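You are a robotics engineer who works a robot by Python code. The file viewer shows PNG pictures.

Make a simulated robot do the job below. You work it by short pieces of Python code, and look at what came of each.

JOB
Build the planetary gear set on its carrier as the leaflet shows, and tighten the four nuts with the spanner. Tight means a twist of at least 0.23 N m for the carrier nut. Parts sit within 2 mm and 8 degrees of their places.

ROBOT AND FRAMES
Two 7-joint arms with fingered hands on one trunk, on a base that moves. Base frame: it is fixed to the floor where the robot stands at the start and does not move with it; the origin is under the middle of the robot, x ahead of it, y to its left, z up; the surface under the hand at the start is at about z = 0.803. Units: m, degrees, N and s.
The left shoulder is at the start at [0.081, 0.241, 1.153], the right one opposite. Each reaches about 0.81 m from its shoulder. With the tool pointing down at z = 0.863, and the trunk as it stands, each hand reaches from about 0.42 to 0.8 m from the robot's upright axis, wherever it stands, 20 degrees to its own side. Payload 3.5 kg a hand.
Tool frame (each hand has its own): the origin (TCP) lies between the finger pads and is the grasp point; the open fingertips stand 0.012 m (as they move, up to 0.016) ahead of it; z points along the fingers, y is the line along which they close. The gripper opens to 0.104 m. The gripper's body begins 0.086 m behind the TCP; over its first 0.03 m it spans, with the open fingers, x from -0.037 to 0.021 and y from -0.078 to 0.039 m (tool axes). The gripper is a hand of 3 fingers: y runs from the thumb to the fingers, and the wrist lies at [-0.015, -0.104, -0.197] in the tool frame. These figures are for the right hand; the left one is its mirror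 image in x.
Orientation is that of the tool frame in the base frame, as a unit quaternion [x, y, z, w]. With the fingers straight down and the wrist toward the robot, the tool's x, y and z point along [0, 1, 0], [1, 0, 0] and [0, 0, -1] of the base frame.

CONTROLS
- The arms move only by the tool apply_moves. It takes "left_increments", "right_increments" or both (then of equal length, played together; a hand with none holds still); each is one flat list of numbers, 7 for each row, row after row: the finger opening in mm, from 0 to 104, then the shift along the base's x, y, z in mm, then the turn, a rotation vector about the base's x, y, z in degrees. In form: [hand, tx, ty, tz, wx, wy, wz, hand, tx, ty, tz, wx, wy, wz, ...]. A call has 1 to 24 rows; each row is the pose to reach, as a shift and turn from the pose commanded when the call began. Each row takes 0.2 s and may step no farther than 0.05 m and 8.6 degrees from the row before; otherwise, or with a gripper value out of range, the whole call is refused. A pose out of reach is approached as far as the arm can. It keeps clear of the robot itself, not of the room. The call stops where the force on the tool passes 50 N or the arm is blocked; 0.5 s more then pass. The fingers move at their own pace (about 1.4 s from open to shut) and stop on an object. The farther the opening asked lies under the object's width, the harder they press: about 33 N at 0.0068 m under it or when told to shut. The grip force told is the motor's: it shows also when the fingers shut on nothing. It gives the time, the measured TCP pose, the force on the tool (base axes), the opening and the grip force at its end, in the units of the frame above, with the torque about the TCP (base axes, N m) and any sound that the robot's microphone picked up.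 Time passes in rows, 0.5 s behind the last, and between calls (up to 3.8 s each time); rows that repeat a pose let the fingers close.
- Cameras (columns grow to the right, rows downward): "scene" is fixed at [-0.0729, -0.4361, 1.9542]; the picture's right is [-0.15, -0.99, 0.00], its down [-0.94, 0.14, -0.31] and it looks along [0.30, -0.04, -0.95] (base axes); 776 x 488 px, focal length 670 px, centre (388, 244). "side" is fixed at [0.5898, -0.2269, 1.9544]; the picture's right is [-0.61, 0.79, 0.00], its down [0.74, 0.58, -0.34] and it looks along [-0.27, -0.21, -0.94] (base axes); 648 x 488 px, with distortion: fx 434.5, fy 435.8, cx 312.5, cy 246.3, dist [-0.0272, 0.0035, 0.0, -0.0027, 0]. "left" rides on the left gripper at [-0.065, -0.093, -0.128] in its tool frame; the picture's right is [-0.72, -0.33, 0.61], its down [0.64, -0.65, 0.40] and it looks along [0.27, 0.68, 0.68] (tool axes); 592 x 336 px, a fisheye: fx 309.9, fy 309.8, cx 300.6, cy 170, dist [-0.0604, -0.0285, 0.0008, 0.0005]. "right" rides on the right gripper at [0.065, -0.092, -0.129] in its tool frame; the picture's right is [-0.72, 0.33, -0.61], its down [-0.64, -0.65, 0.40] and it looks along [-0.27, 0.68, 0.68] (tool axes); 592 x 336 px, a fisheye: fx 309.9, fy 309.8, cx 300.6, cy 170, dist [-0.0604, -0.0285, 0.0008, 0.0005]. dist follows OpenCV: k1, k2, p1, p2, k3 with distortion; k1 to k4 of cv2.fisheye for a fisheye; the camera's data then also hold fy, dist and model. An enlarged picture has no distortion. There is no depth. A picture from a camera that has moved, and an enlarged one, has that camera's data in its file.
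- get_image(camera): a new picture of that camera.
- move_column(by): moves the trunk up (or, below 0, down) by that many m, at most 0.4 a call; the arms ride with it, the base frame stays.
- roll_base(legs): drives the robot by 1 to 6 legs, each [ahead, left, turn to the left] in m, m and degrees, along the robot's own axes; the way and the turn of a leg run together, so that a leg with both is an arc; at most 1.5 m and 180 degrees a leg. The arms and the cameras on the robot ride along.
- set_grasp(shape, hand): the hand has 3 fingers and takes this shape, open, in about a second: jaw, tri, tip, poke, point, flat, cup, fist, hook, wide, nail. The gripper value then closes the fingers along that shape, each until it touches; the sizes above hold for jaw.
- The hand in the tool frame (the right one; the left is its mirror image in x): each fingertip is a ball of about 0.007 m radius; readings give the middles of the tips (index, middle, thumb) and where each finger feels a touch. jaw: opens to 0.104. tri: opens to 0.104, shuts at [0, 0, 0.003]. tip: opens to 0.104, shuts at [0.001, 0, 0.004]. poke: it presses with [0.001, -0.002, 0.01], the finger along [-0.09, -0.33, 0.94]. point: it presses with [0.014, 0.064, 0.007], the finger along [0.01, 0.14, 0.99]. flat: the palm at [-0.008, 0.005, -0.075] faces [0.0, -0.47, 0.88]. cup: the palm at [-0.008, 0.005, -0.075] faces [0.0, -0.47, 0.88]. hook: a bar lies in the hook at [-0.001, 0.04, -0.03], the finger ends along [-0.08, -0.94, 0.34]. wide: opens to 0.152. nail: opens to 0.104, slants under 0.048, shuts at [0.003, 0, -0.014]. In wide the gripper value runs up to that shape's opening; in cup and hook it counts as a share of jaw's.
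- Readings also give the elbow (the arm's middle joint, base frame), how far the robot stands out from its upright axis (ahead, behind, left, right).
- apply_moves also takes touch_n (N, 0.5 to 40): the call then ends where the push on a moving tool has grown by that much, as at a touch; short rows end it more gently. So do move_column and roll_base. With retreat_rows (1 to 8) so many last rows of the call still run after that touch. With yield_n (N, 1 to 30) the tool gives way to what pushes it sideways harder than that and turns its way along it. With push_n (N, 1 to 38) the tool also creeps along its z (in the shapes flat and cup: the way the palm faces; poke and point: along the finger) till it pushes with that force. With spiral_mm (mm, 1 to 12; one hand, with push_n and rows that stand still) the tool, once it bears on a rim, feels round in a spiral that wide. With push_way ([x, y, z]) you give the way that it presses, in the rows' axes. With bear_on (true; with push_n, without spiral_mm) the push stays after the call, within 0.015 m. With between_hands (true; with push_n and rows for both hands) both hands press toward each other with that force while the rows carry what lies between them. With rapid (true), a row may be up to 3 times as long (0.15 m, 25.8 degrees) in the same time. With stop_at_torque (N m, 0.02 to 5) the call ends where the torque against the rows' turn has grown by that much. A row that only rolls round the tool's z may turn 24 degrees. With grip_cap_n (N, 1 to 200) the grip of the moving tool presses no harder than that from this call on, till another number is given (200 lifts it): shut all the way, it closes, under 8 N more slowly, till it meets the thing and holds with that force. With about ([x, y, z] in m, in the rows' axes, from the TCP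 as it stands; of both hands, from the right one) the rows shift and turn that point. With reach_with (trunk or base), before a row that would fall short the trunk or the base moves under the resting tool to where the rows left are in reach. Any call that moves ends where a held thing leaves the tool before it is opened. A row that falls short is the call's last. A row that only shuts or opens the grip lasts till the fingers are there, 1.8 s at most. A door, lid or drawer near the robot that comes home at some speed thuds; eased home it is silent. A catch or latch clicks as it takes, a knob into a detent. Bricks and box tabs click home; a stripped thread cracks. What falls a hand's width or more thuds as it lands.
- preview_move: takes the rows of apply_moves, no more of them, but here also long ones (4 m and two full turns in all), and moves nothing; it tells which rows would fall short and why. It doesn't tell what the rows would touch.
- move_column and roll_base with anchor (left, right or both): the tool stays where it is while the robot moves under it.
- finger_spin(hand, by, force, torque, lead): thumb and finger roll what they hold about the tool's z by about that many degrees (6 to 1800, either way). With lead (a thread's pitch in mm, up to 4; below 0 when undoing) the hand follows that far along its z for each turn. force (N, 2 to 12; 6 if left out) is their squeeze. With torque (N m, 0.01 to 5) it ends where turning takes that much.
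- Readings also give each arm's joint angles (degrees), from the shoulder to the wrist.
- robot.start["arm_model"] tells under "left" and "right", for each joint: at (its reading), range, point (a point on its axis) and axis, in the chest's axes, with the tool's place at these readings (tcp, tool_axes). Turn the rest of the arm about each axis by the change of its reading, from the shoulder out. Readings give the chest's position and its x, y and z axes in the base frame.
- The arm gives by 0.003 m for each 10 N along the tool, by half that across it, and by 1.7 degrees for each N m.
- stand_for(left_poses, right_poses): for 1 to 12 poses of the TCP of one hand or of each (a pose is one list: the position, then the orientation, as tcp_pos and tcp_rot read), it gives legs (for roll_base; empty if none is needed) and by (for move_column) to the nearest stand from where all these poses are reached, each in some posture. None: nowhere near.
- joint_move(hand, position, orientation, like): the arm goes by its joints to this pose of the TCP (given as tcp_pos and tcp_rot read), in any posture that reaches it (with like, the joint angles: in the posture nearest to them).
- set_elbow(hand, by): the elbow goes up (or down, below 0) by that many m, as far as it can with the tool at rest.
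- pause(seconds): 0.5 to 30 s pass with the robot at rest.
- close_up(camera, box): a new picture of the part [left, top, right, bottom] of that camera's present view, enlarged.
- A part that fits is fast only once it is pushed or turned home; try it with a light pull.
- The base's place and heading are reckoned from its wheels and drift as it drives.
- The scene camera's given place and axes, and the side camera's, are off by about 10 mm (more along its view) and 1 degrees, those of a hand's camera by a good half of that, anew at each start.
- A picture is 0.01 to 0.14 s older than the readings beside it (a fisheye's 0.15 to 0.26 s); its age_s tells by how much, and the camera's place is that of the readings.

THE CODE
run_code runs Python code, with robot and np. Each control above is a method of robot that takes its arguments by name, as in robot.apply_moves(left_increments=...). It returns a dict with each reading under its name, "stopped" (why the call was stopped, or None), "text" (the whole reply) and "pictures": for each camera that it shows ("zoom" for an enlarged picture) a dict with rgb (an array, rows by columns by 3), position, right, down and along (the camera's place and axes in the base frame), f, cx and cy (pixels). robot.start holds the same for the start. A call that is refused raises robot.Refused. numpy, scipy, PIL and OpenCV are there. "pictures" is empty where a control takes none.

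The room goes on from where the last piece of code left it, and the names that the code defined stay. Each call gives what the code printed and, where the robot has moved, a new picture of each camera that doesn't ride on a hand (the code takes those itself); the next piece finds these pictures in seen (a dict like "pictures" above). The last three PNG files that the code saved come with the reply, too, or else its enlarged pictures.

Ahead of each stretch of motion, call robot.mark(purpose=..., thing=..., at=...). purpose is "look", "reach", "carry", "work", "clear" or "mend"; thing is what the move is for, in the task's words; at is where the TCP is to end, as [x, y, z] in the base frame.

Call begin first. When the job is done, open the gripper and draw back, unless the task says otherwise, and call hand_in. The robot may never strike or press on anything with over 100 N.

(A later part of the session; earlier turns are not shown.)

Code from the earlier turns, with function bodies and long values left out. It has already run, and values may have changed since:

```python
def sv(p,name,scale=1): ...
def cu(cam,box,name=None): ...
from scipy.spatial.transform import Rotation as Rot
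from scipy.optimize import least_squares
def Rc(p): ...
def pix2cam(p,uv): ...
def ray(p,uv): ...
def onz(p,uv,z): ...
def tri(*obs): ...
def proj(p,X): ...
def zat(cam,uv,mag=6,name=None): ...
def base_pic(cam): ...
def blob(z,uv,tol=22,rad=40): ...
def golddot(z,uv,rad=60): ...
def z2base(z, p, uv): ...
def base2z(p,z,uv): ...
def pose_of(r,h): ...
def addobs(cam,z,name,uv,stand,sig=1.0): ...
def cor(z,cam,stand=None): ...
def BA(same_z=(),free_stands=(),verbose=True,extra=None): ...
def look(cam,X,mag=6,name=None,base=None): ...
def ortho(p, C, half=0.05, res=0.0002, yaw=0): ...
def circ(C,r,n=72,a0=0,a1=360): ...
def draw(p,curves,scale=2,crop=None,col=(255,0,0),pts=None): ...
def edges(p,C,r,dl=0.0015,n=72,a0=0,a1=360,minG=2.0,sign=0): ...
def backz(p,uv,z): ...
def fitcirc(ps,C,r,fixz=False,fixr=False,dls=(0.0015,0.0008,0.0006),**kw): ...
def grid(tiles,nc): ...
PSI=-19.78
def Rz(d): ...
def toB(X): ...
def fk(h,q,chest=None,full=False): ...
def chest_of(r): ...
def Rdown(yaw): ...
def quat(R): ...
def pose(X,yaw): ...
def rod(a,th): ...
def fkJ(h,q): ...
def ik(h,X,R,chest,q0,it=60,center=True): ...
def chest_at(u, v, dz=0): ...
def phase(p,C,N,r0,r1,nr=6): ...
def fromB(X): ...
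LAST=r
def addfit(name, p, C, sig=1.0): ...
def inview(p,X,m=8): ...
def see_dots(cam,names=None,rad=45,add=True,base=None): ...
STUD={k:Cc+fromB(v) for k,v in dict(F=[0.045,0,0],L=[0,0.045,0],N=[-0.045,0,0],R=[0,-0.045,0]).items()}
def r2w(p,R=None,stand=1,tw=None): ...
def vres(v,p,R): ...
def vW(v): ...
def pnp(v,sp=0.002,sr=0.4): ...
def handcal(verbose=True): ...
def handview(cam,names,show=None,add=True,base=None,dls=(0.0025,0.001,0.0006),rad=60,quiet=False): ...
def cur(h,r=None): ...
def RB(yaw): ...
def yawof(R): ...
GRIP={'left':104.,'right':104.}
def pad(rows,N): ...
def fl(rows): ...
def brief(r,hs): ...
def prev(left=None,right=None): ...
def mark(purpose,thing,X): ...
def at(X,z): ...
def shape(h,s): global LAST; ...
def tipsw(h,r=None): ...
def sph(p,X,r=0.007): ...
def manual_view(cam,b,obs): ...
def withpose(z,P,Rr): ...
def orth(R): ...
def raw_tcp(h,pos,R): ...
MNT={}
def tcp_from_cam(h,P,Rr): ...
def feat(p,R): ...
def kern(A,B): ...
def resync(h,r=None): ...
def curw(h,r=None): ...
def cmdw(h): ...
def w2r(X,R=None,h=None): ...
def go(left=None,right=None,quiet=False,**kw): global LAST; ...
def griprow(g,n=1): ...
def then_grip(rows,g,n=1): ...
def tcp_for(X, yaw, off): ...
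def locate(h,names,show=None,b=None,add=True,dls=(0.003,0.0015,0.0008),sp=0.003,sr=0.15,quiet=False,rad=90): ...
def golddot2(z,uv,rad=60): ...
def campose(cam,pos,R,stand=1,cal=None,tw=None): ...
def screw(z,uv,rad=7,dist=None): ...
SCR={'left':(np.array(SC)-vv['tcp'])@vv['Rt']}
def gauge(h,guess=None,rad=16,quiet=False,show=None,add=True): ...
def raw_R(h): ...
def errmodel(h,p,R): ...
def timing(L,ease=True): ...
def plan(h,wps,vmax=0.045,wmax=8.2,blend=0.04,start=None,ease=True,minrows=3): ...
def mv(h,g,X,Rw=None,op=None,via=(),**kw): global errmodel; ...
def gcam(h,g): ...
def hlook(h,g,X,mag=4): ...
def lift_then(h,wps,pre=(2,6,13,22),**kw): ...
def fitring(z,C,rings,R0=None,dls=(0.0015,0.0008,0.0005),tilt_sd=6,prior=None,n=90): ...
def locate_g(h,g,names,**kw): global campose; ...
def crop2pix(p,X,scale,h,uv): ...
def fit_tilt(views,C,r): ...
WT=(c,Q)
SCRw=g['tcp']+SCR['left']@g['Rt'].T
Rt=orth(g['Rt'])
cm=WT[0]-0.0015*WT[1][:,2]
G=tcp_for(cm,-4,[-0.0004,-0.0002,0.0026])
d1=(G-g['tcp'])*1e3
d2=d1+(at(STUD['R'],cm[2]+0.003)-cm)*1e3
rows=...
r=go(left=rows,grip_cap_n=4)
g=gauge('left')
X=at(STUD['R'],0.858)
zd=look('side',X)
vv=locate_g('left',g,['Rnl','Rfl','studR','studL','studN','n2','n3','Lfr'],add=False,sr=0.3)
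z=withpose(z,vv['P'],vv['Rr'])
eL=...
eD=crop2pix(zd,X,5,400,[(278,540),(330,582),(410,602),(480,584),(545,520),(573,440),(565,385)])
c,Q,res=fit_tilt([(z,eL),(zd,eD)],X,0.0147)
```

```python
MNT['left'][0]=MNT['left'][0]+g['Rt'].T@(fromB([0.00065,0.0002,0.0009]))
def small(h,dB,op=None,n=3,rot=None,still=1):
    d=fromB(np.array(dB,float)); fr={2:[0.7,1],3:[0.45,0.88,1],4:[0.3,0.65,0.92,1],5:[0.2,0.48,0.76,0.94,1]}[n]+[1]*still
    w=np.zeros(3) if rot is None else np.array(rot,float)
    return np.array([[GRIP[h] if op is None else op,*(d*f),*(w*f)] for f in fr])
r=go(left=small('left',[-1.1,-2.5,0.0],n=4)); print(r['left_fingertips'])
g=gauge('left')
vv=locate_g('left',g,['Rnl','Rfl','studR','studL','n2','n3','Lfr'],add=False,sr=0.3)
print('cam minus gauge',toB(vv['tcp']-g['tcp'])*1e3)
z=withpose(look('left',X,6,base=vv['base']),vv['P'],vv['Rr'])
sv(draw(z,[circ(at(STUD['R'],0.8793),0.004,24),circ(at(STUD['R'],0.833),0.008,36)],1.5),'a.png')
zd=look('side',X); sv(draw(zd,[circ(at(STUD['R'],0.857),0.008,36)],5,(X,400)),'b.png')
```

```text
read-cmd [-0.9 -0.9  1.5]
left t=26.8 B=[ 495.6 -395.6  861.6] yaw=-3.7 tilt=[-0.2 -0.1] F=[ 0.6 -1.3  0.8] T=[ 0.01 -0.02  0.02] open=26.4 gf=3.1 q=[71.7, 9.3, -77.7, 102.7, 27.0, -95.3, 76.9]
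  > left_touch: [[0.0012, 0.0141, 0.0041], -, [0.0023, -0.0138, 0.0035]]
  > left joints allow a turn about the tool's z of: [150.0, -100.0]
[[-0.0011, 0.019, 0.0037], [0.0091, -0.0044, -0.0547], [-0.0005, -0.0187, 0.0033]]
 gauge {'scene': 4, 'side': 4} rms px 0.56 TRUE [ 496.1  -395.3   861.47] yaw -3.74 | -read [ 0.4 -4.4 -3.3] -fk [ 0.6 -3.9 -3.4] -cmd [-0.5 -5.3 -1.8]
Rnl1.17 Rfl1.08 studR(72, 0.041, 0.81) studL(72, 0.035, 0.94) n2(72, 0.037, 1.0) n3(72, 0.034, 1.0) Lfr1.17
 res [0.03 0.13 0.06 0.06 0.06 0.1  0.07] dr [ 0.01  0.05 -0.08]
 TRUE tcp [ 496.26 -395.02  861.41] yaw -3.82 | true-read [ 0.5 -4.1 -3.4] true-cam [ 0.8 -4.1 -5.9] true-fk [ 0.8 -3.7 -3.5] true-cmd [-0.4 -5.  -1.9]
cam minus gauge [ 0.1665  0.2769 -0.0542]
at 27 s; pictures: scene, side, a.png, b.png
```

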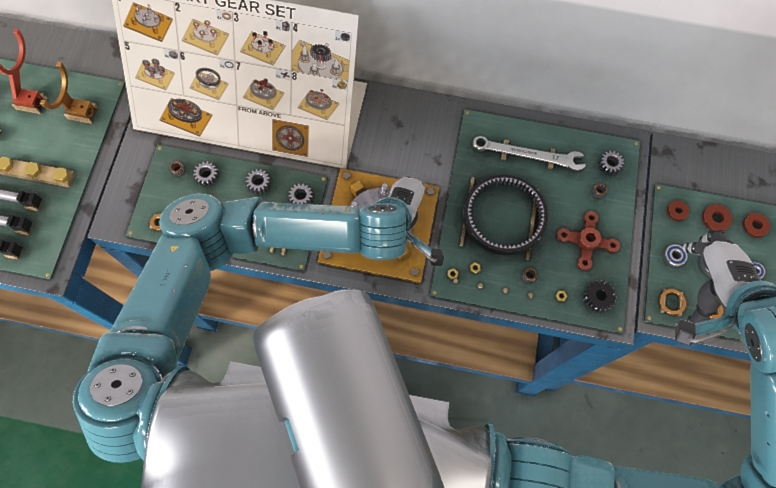

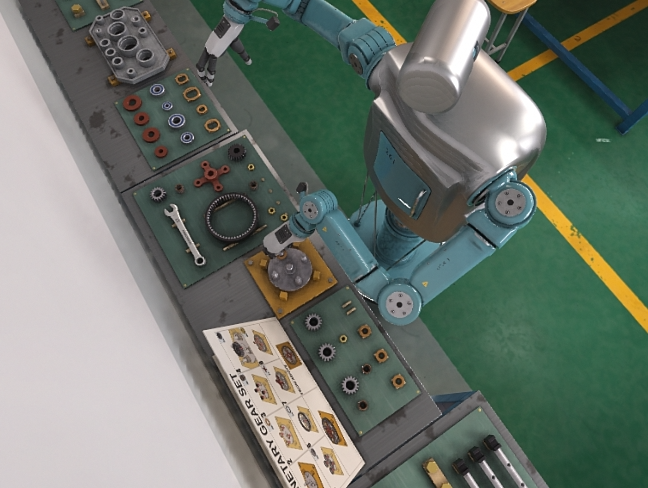

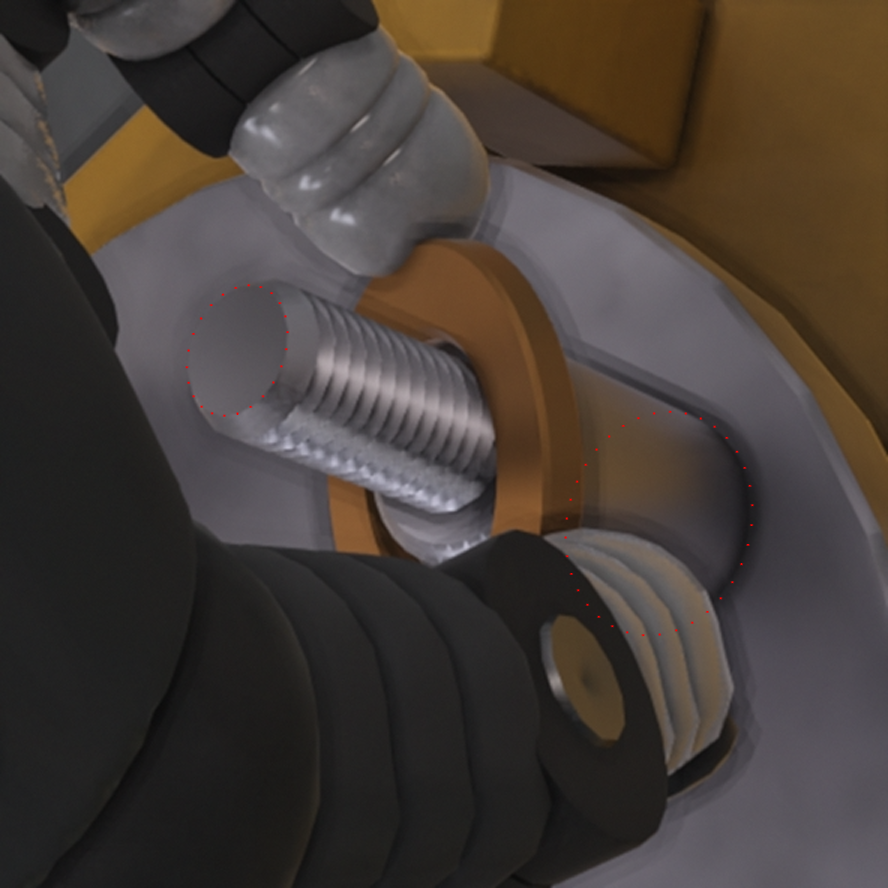

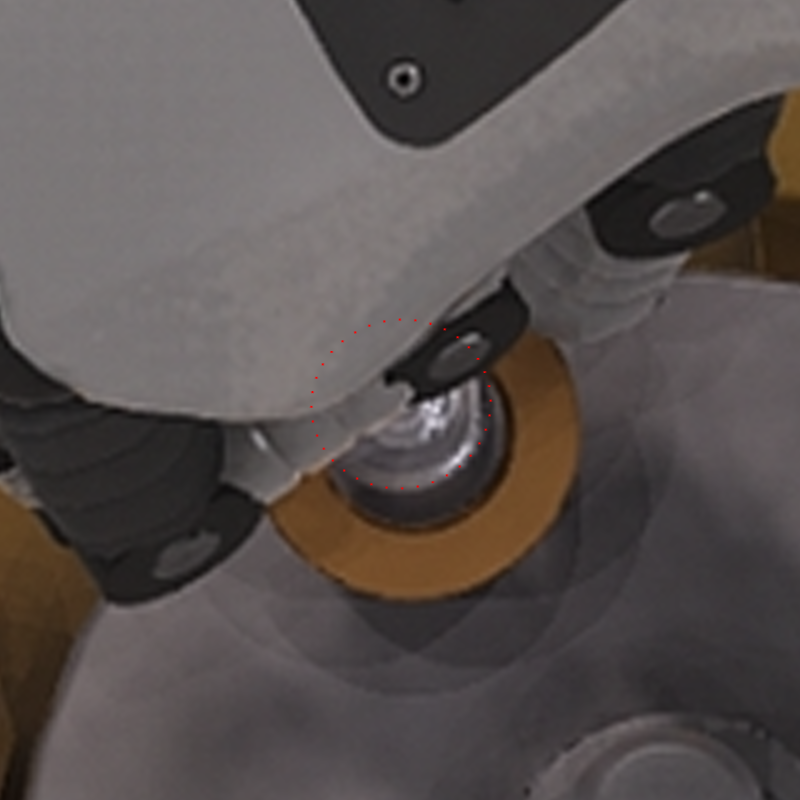

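```python
g['tcp']=(g['tcp']+vv['tcp'])/2
T1=STUD['R']*[1,1,0]+fromB([0.0002,0.006,0.8547]); T2=T1+[0,0,0.0033]
mark('mend','washer',T2)
d1=(T1-g['tcp'])*1e3; d2=(T2-g['tcp'])*1e3; print(toB(d1))
rows=np.array([[34,0,0,0,0,0,0],[34,*(d1*0.5),0,0,0],[34,*(d1*0.92),0,0,0],[34,*d1,0,0,0],[23,*d1,0,0,0],[23,*(d1+(d2-d1)*0.35),0,0,0],[23,*(d1+(d2-d1)*0.75),0,0,0],[23,*d2,0,0,0],[23,*d2,0,0,0]])
r=go(left=rows,grip_cap_n=3); print(r['left_fingertips'])
def shot():
    global g,vv,z,zd
    g=gauge('left')
    vv=locate_g('left',g,['Rnl','Rfl','studR','studL','n2','n3','Lfr'],add=False,sr=0.3,quiet=True)
    print('cam minus gauge',toB(vv['tcp']-g['tcp'])*1e3)
    z=withpose(look('left',X,6,base=vv['base']),vv['P'],vv['Rr'])
    sv(draw(z,[circ(at(STUD['R'],0.8793),0.004,24),circ(at(STUD['R'],0.833),0.008,36)],1.5),'a.png')
    zd=look('side',X); sv(draw(zd,[circ(at(STUD['R'],0.857),0.008,36)],5,(X,400)),'b.png')
shot()
```

```text
[ 1.5984  8.932  -6.7395]
  read-cmd [ 0.4 -0.4  0.7]
left t=30.4 B=[ 498.4 -386.2  857.6] yaw=-3.7 tilt=[-0.2 -0.1] F=[-0.3 -0.1 -0.2] T=[ 0.01 -0.02 -0.04] open=20.7 gf=1.6 q=[71.0, 11.0, -77.7, 103.4, 26.7, -94.3, 76.4]
  > left_touch: [-, -, [-0.0019, -0.0114, -0.0012]]
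  > left joints allow a turn about the tool's z of: [160.0, -100.0]
[[-0.0004, 0.0144, 0.0024], [0.0093, -0.0038, -0.0533], [-0.0003, -0.0174, 0.0019]]
 gauge {'scene': 4, 'side': 4} rms px 0.62 TRUE [ 498.19 -385.89  856.06] yaw -3.77 | -read [-0.4 -4.4 -4.5] -fk [ 0.8 -3.8 -3. ] -cmd [-0.  -4.8 -3.8]
cam minus gauge [0.1029 0.0268 0.0888]
at 30 s; pictures: scene, side, a.png, b.png
```

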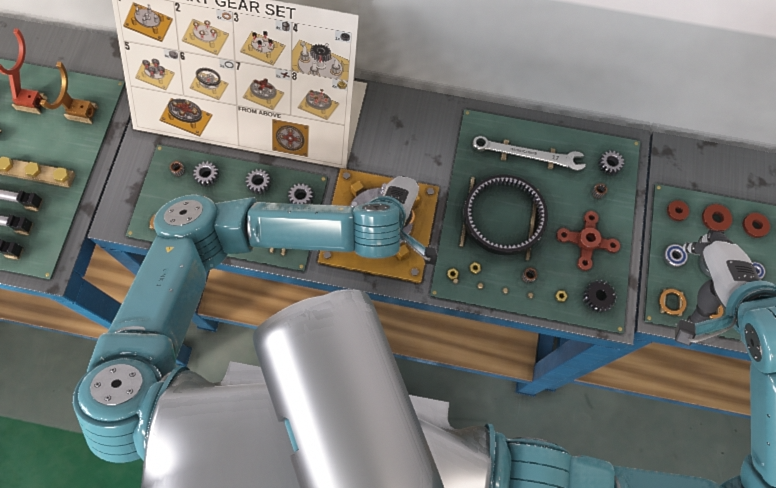

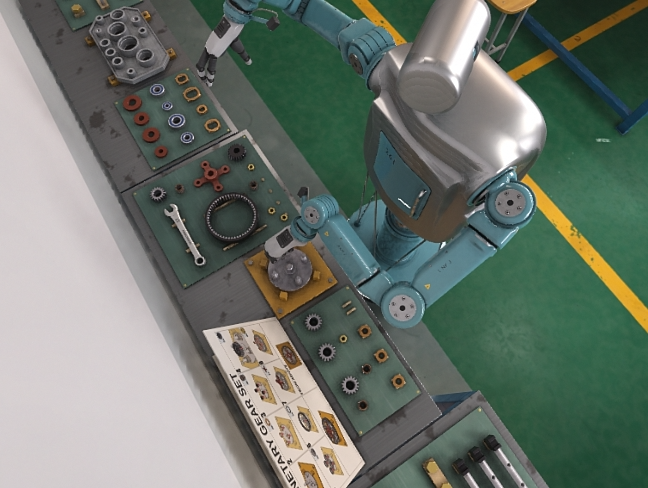

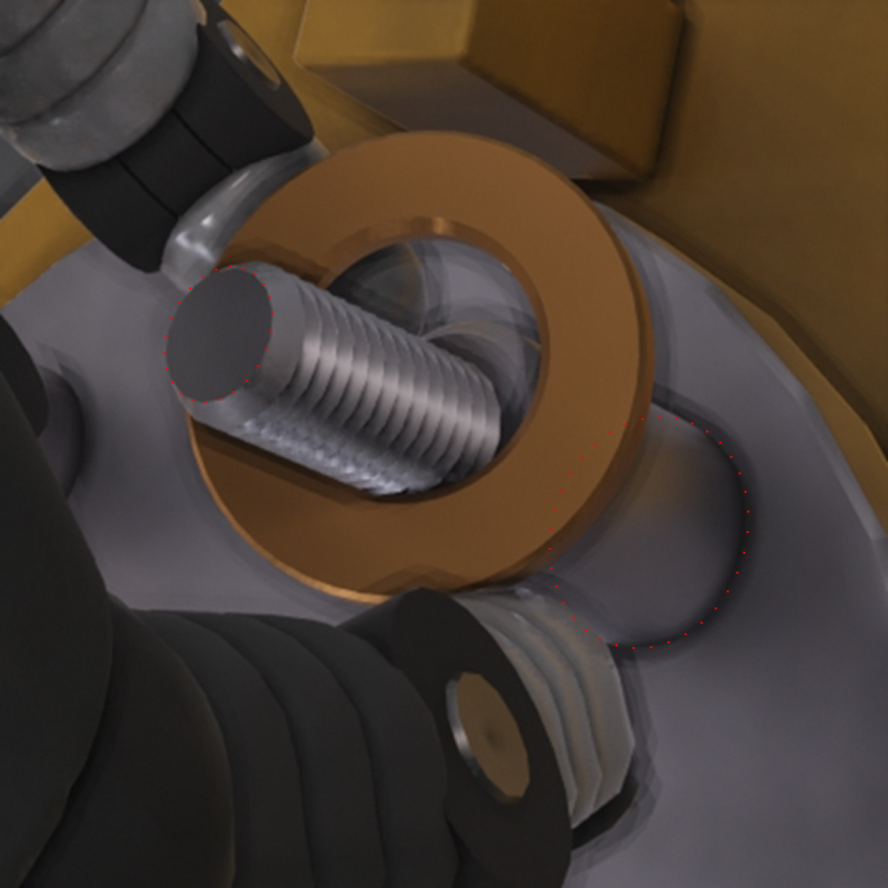

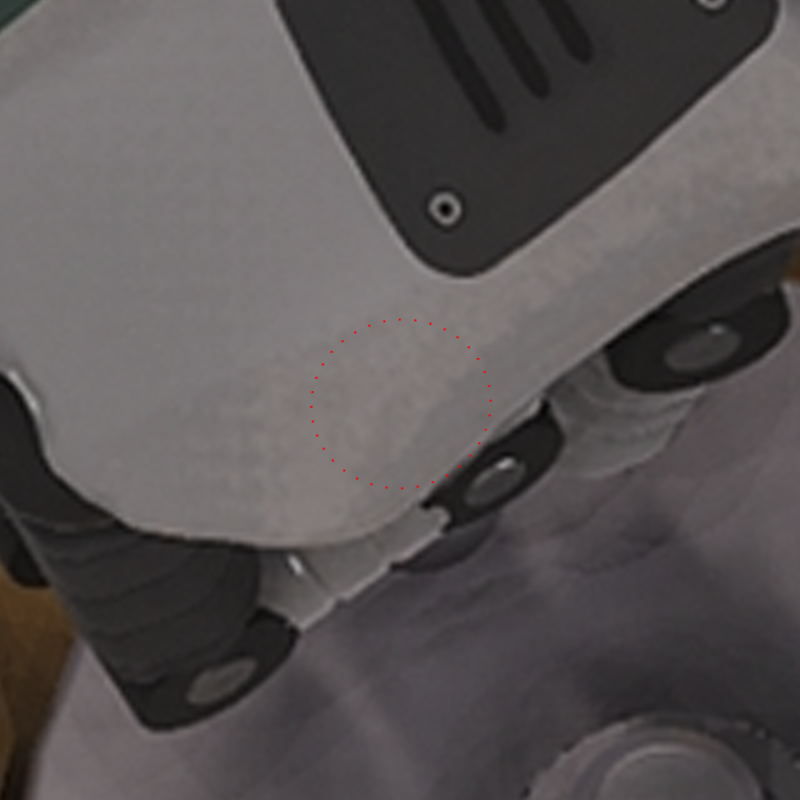

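```python
eO=np.array([(215,268),(270,196),(350,146),(440,131),(520,150),(590,205),(632,290),(640,380),(610,465),(540,540),(460,585),(370,596),(300,578),(235,520),(197,450)])/1.5
eI=np.array([(325,268),(370,228),(430,217),(490,232),(535,275),(551,340),(535,410),(490,470),(420,505)])/1.5
def fit_tilt2(views,C,w0):
    def f(x):
        n=Rot.from_rotvec([x[3],x[4],0]).as_matrix()[:,2]; res=[]
        for p,e,r_ in views:
            d=pix2cam(p,e)@Rc(p).T; o=np.array(p['position']); t=((x[:3]-o)@n)/(d@n)
            res+=list((np.linalg.norm(o+d*t[:,None]-x[:3],axis=1)-r_)*np.abs(d@n)*1e3)
        return np.array(res)
    s=least_squares(f,np.r_[C,w0],x_scale=[1e-3]*3+[.02]*2)
    return s.x[:3],Rot.from_rotvec([s.x[3],s.x[4],0]).as_matrix(),np.round(s.fun,2)
for w0 in([0.3,-0.3],[0.0,0.0],[0.8,-0.6]):
    c,Q,res=fit_tilt2([(z,eO,0.0147),(z,eI,0.0092)],X+[0,0,0.008],w0); print(toB(c-at(STUD['R'],0))*1e3,toB(Q[:,2]),np.degrees(np.arccos(Q[2,2])),np.abs(res).mean())
print('view dir',toB((z['position']-c)/np.linalg.norm(z['position']-c)))
# finger shape, seen from the side camera and on the right hand
zr=look('side',r2w(cur('right')[0])+[0,0,0.02]); sv(zr,'a.png',1.5)
zr=look('scene',r2w(cur('right')[0])+[0,0,0.02]); sv(zr,'b.png',1.5)
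```

```text
[  1.9466  -2.9697 863.0488] [-0.1912 -0.2306  0.9541] 17.43230801652627 0.13625
[  1.9466  -2.9697 863.0488] [-0.1912 -0.2306  0.9541] 17.43230936026071 0.13625
[  1.4054  -3.0584 862.5232] [-0.8476 -0.3313  0.4145] 65.51275522798161 0.14958333333333332
view dir [-0.5739 -0.3074  0.7591]
at 30 s; pictures: a.png, b.png
```

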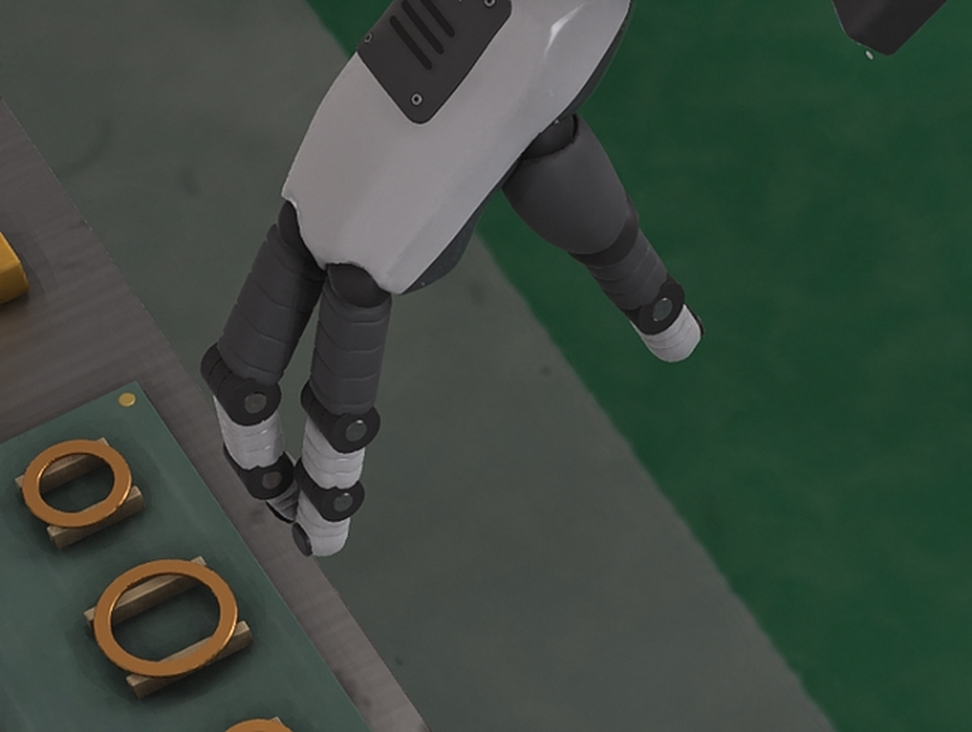

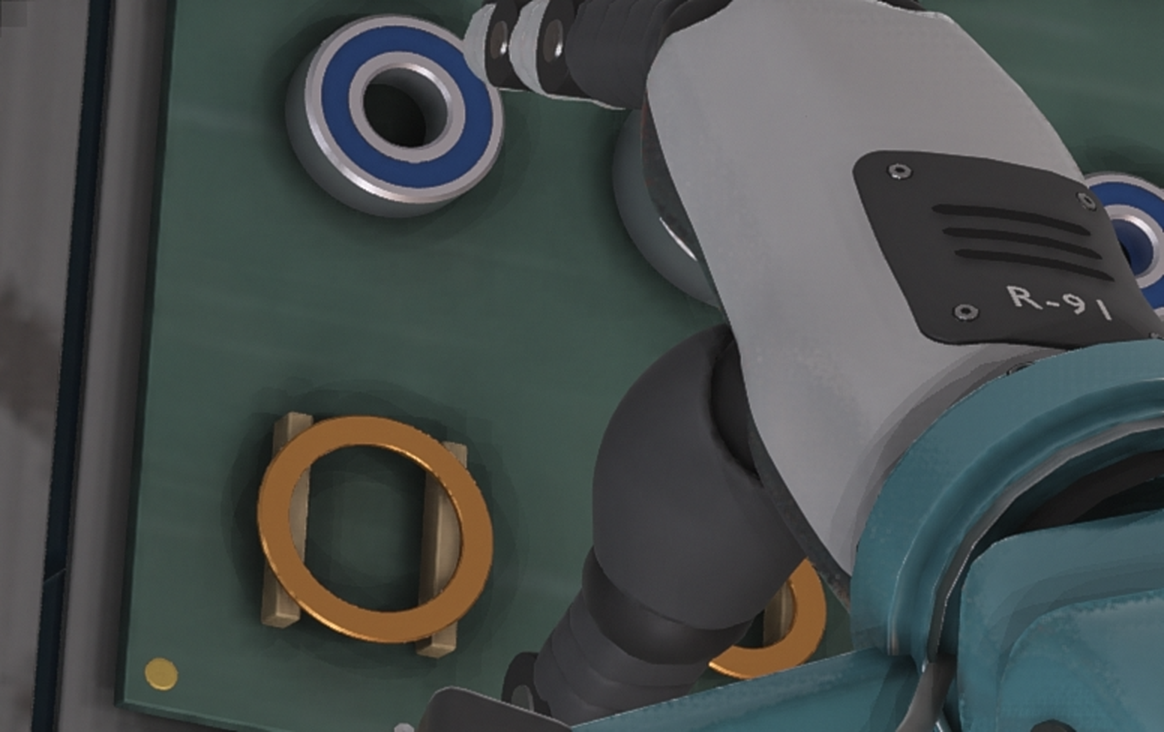

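```python
r=go(left=small('left',[-1.6,2.8,0.0],n=5)); print(r['left_fingertips'])
shot()
```

```text
read-cmd [-0.8 -0.3  2.1]
left t=32.0 B=[ 495.6 -383.3  858.8] yaw=-3.7 tilt=[-0.2 -0.1] F=[-0.   1.3  0.3] T=[-0.   -0.02 -0.01] open=23.1 gf=0.9 q=[71.0, 11.6, -77.6, 104.4, 26.8, -94.7, 76.5]
  > left joints allow a turn about the tool's z of: [160.0, -110.0]
[[-0.0002, 0.0183, 0.0039], [0.0091, -0.004, -0.0498], [-0.0001, -0.0192, 0.0026]]
 gauge {'scene': 3, 'side': 4} rms px 0.14 TRUE [ 496.4  -382.94  857.42] yaw -3.79 | -read [ 0.5 -4.4 -4.6] -fk [ 0.7 -4.  -3.2] -cmd [-0.2 -4.7 -2.4]
cam minus gauge [0.1999 0.0578 0.0234]
at 32 s; pictures: scene, side, a.png, b.png
```

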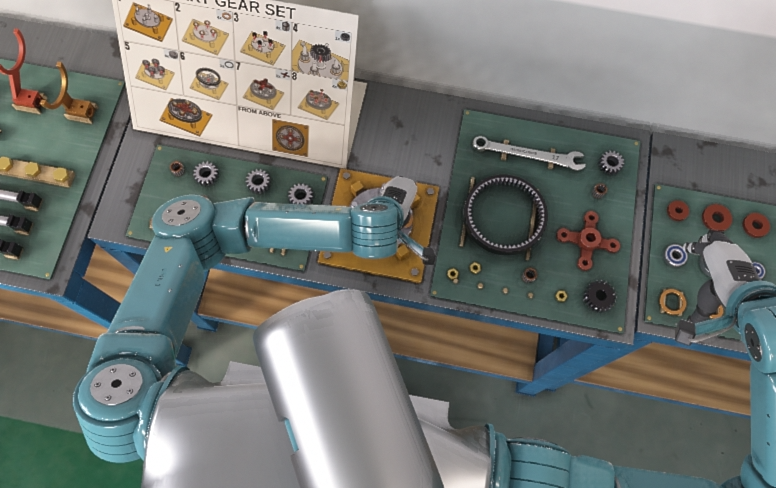

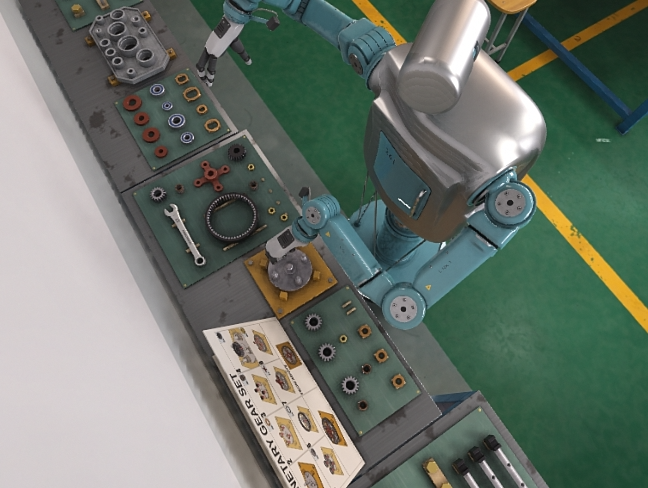

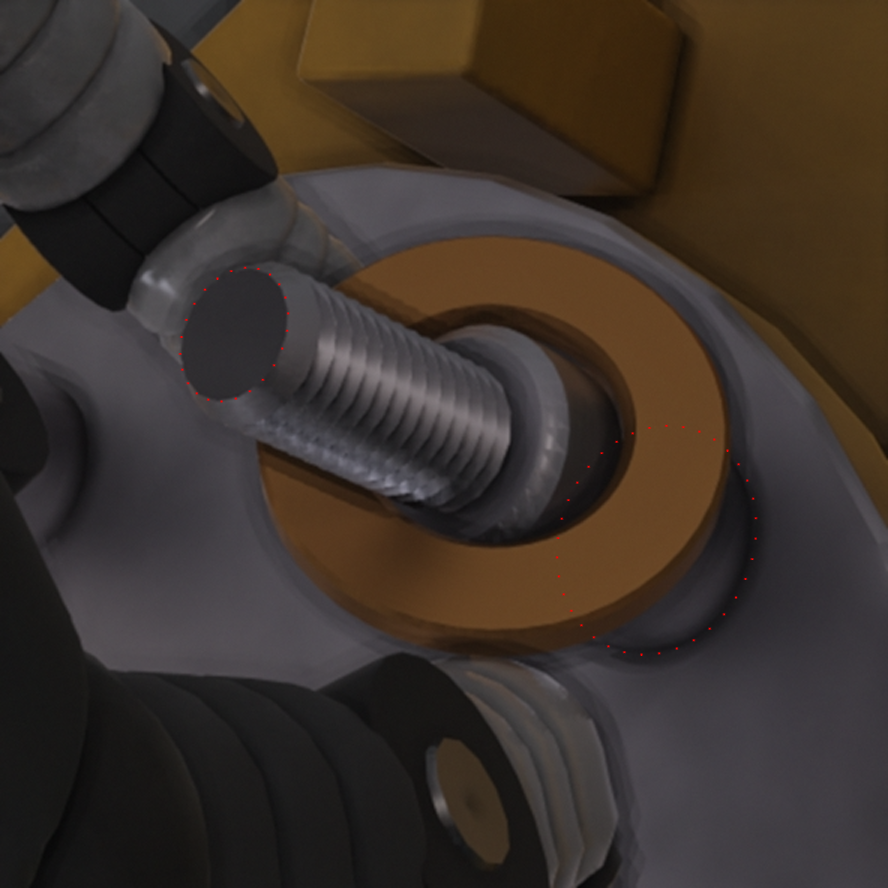

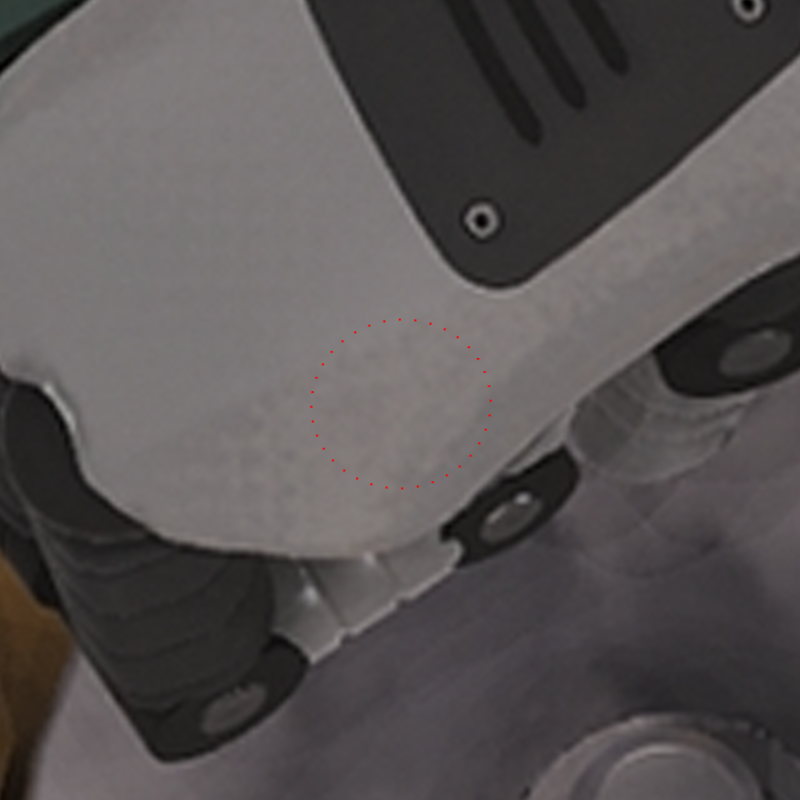

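```python
eO=np.array([(345,280),(420,246),(500,237),(580,252),(660,297),(712,370),(726,450),(700,525),(640,587),(560,622),(470,627),(380,602),(310,550),(272,490)])/1.5
eI=np.array([(420,323),(480,304),(540,311),(595,345),(630,400),(630,460),(590,516),(530,544),(470,544),(415,522)])/1.5
for w0 in([0.6,-0.2],[0.3,0.0]):
    c,Q,res=fit_tilt2([(z,eO,0.0147),(z,eI,0.0092)],X,w0); print(toB(c-at(STUD['R'],0))*1e3,toB(Q[:,2]),np.degrees(np.arccos(Q[2,2])),np.abs(res).mean())
```

```text
[  0.653   -2.1031 855.0014] [-0.0686 -0.5995  0.7974] 37.11481916869078 0.07541666666666667
[  0.653   -2.1031 855.0014] [-0.0686 -0.5995  0.7974] 37.11481925009941 0.07541666666666667
at 32 s; pictures: none, as the robot has not moved
```

```python
T1=STUD['R']*[1,1,0]+fromB([-0.0003,-0.007,0.8520]); T2=T1+[0,0,0.002]
mark('mend','washer',T2)
d1=(T1-g['tcp'])*1e3; d2=(T2-g['tcp'])*1e3; print(toB(d1))
rows=np.array([[36,0,0,0,0,0,0],[36,*(d1*[0.4,0.4,0.3]),0,0,0],[36,*(d1*[0.85,0.85,0.7]),0,0,0],[36,*d1,0,0,0],[23,*d1,0,0,0],[23,*(d1+(d2-d1)*0.5),0,0,0],[23,*d2,0,0,0],[23,*d2,0,0,0]])
r=go(left=rows,grip_cap_n=1); print(r['left_fingertips'])
shot()
```

```text
[  0.8823 -16.293   -5.419 ]
  read-cmd [-2.1 -1.   0.4]
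left t=39.7 B=[ 495.3 -400.3  854. ] yaw=-3.7 tilt=[-0.1 -0.1] F=[0.2 0.7 0.9] T=[ 0.01 -0.01 -0.02] open=26.8 gf=0.7 q=[70.8, 8.5, -78.0, 101.3, 25.9, -94.4, 76.7]
  > left_touch: [-, [0.0093, 0.0036, -0.0249], [0.002, -0.0147, 0.0013]]
  > left joints allow a turn about the tool's z of: [150.0, -90.0]
[[0.001, 0.0202, 0.0037], [0.0088, -0.0039, -0.0497], [-0.0006, -0.021, 0.0028]]
 gauge {'scene': 4, 'side': 4} rms px 0.61 TRUE [ 496.94 -399.49  853.49] yaw -3.76 | -read [ 1.5 -3.9 -3.3] -fk [ 0.7 -3.4 -3.8] -cmd [-0.6 -4.9 -3. ]
cam minus gauge [ 0.0548 -0.0521 -0.1366]
at 40 s; pictures: scene, side, a.png, b.png
```

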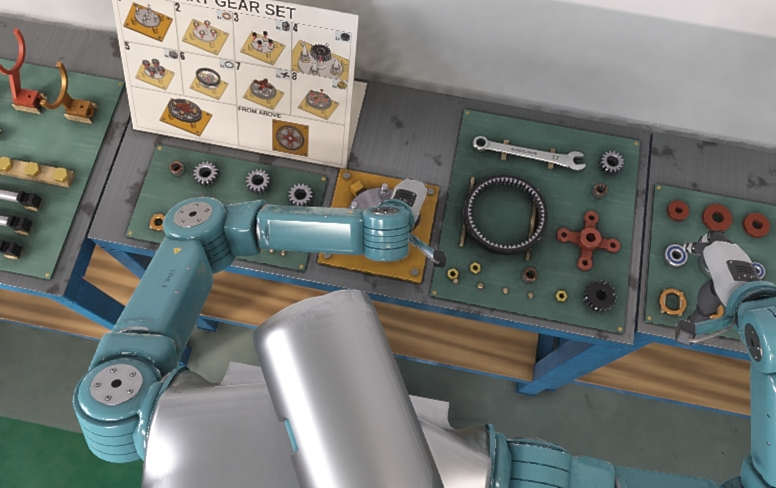

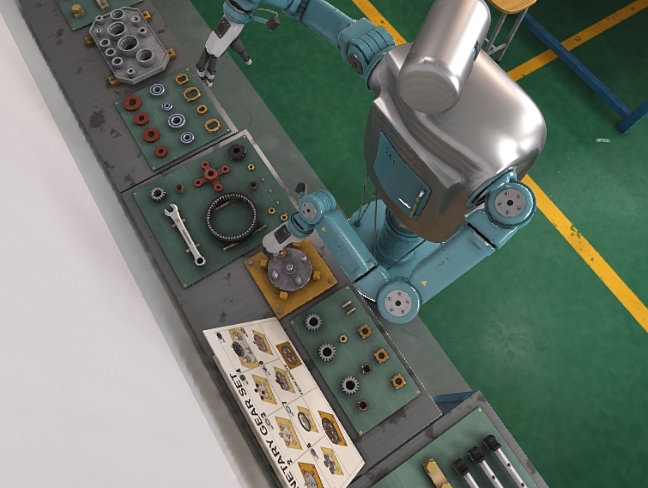

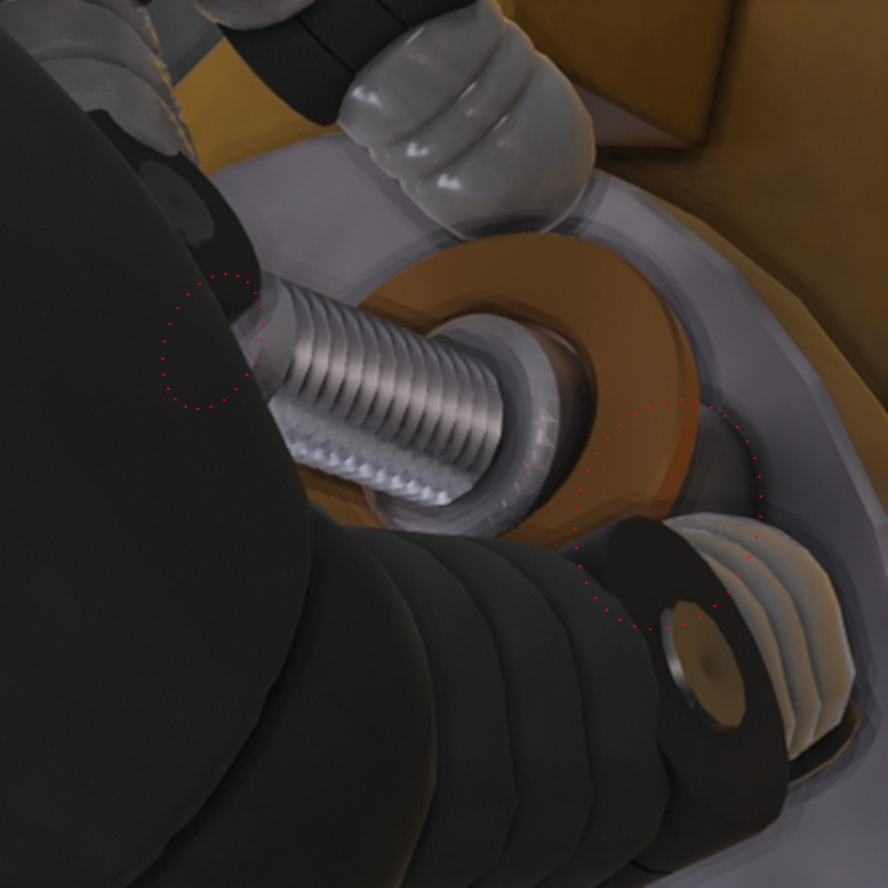

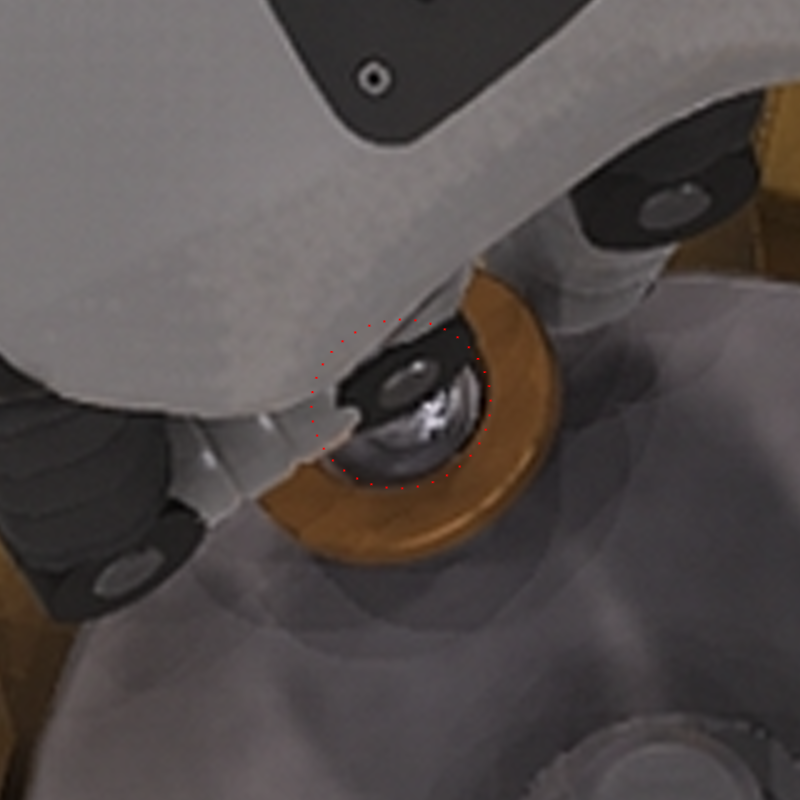

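```python
eO=np.array([(362,302),(420,262),(480,239),(545,233),(610,255),(660,305),(682,380),(680,450),(665,505)])/1.5
eI=np.array([(440,315),(490,298),(545,308),(585,345),(597,405),(580,465),(545,518)])/1.5
eD=crop2pix(zd,X,5,400,[(260,498),(310,538),(380,556),(450,540),(510,490),(550,420),(550,350),(520,295),(482,266)])
c,Q,res=fit_tilt2([(z,eO,0.0147),(z,eI,0.0092),(zd,eD,0.0147)],X,[0.2,0]); print(toB(c-at(STUD['R'],0))*1e3,toB(Q[:,2]),np.degrees(np.arccos(Q[2,2])),np.abs(res).mean())
```

```text
[  0.1559  -0.5615 855.213 ] [ 0.0765 -0.2428  0.9671] 14.749043674365554 0.25
at 40 s; pictures: none, as the robot has not moved
```

```python
rows=np.array([[23,0,0,0.6,0,0,0],[23,0,0,1.2,0,0,0],[23,0,0,1.6,0,0,0],[23,0,0,1.6,0,0,0],[36,0,0,1.6,0,0,0]],float)
r=go(left=rows); print(r['left_fingertips'])
X=at(STUD['R'],0.848)
shot()
```

```text
read-cmd [-0.4 -1.1  1.2]
left t=41.4 B=[ 496.9 -400.4  856.3] yaw=-3.7 tilt=[-0.2 -0.1] F=[-0.   0.6  0.9] T=[0.02 0.02 0.  ] open=35.4 gf=0.0 q=[70.9, 8.5, -77.9, 101.3, 26.0, -94.6, 76.6]
  > left_touch: [-, [0.0093, 0.0025, -0.0232], -]
  > left joints allow a turn about the tool's z of: [150.0, -90.0]
[[-0.0001, 0.0251, 0.0048], [0.009, -0.0037, -0.0471], [0.0, -0.026, 0.0024]]
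 gauge {'scene': 4, 'side': 4} rms px 0.6 TRUE [ 497.11 -399.57  855.04] yaw -3.73 | -read [-0.  -4.  -4.2] -fk [ 0.5 -4.3 -3.2] -cmd [-0.4 -5.  -3. ]
cam minus gauge [ 0.1114 -0.0164 -0.1867]
at 41 s; pictures: scene, side, a.png, b.png
```

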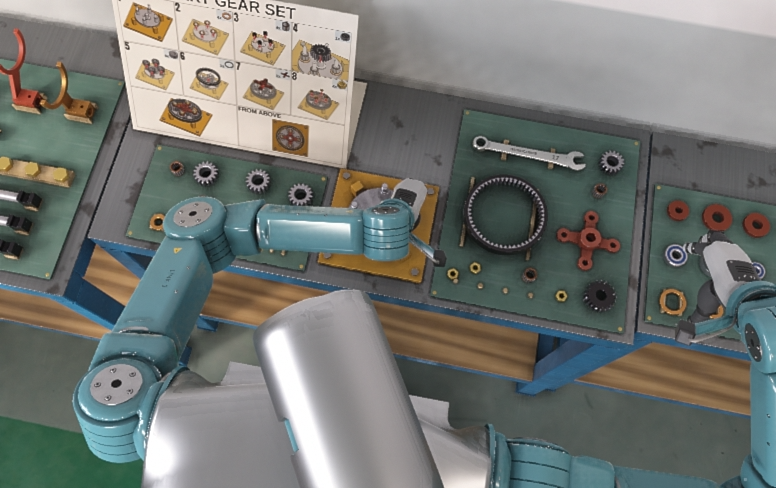

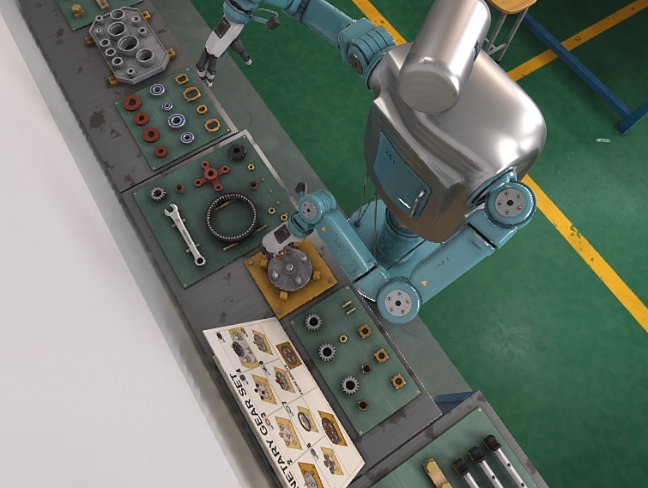

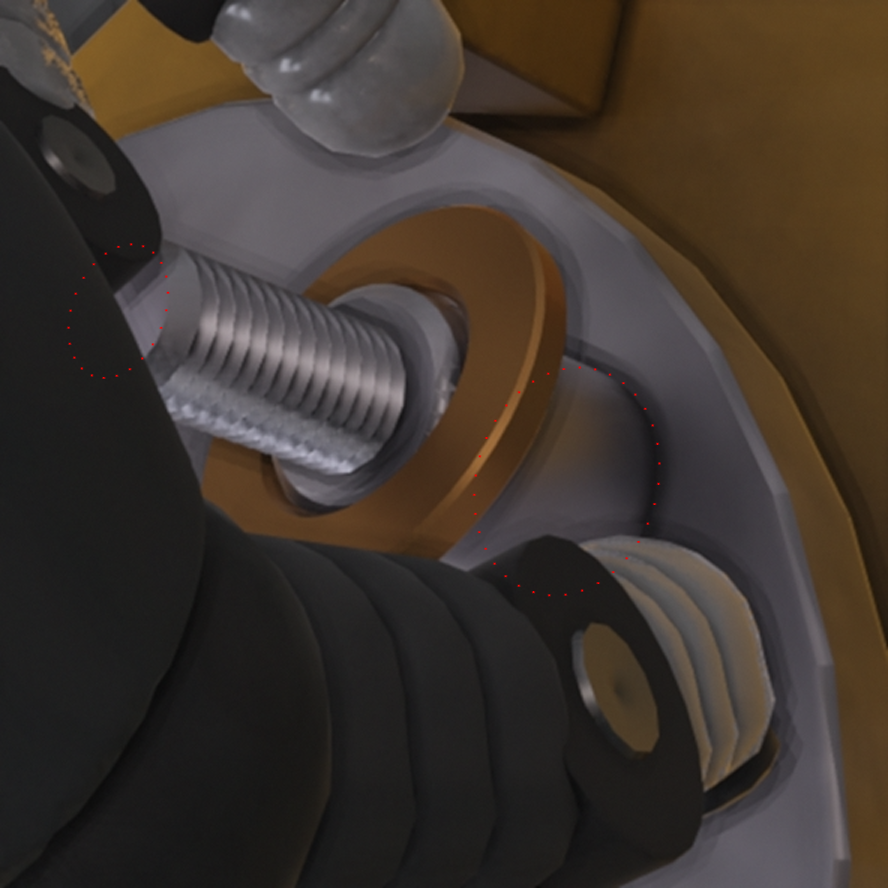

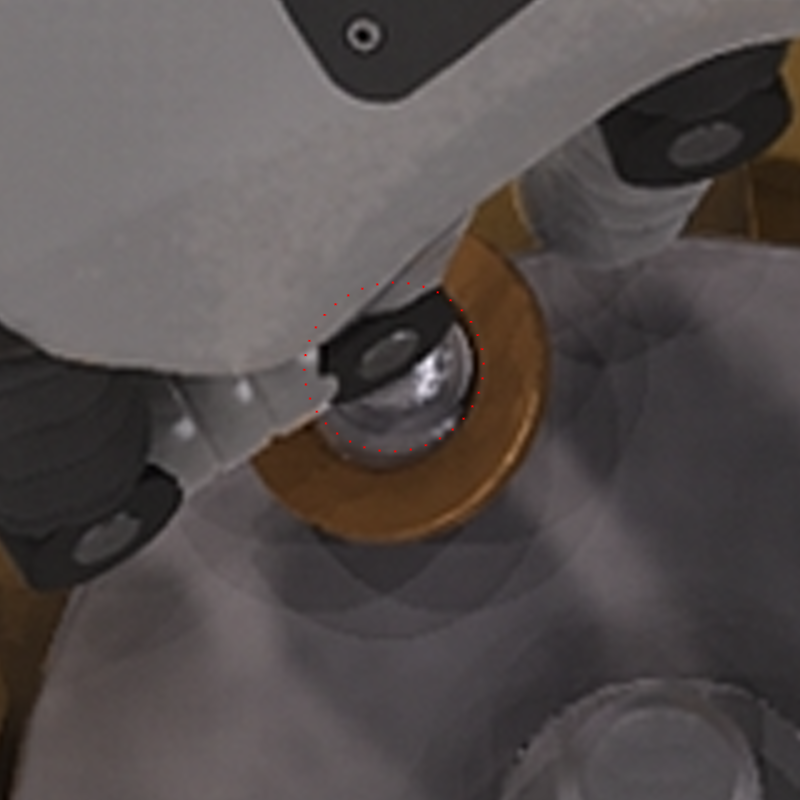

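```python
def wait(s=0.5):
    global LAST
    LAST=robot.pause(seconds=s); return LAST
wait(0.5); shot()
```

```text
gauge {'scene': 4, 'side': 4} rms px 0.59 TRUE [ 497.13 -399.62  855.07] yaw -3.74 | -read [ 0.1 -4.1 -4.2] -fk [ 0.5 -4.3 -3.2] -cmd [-0.4 -5.1 -3. ]
cam minus gauge [ 0.0387 -0.0129 -0.019 ]
at 42 s; pictures: scene, side, a.png, b.png
```

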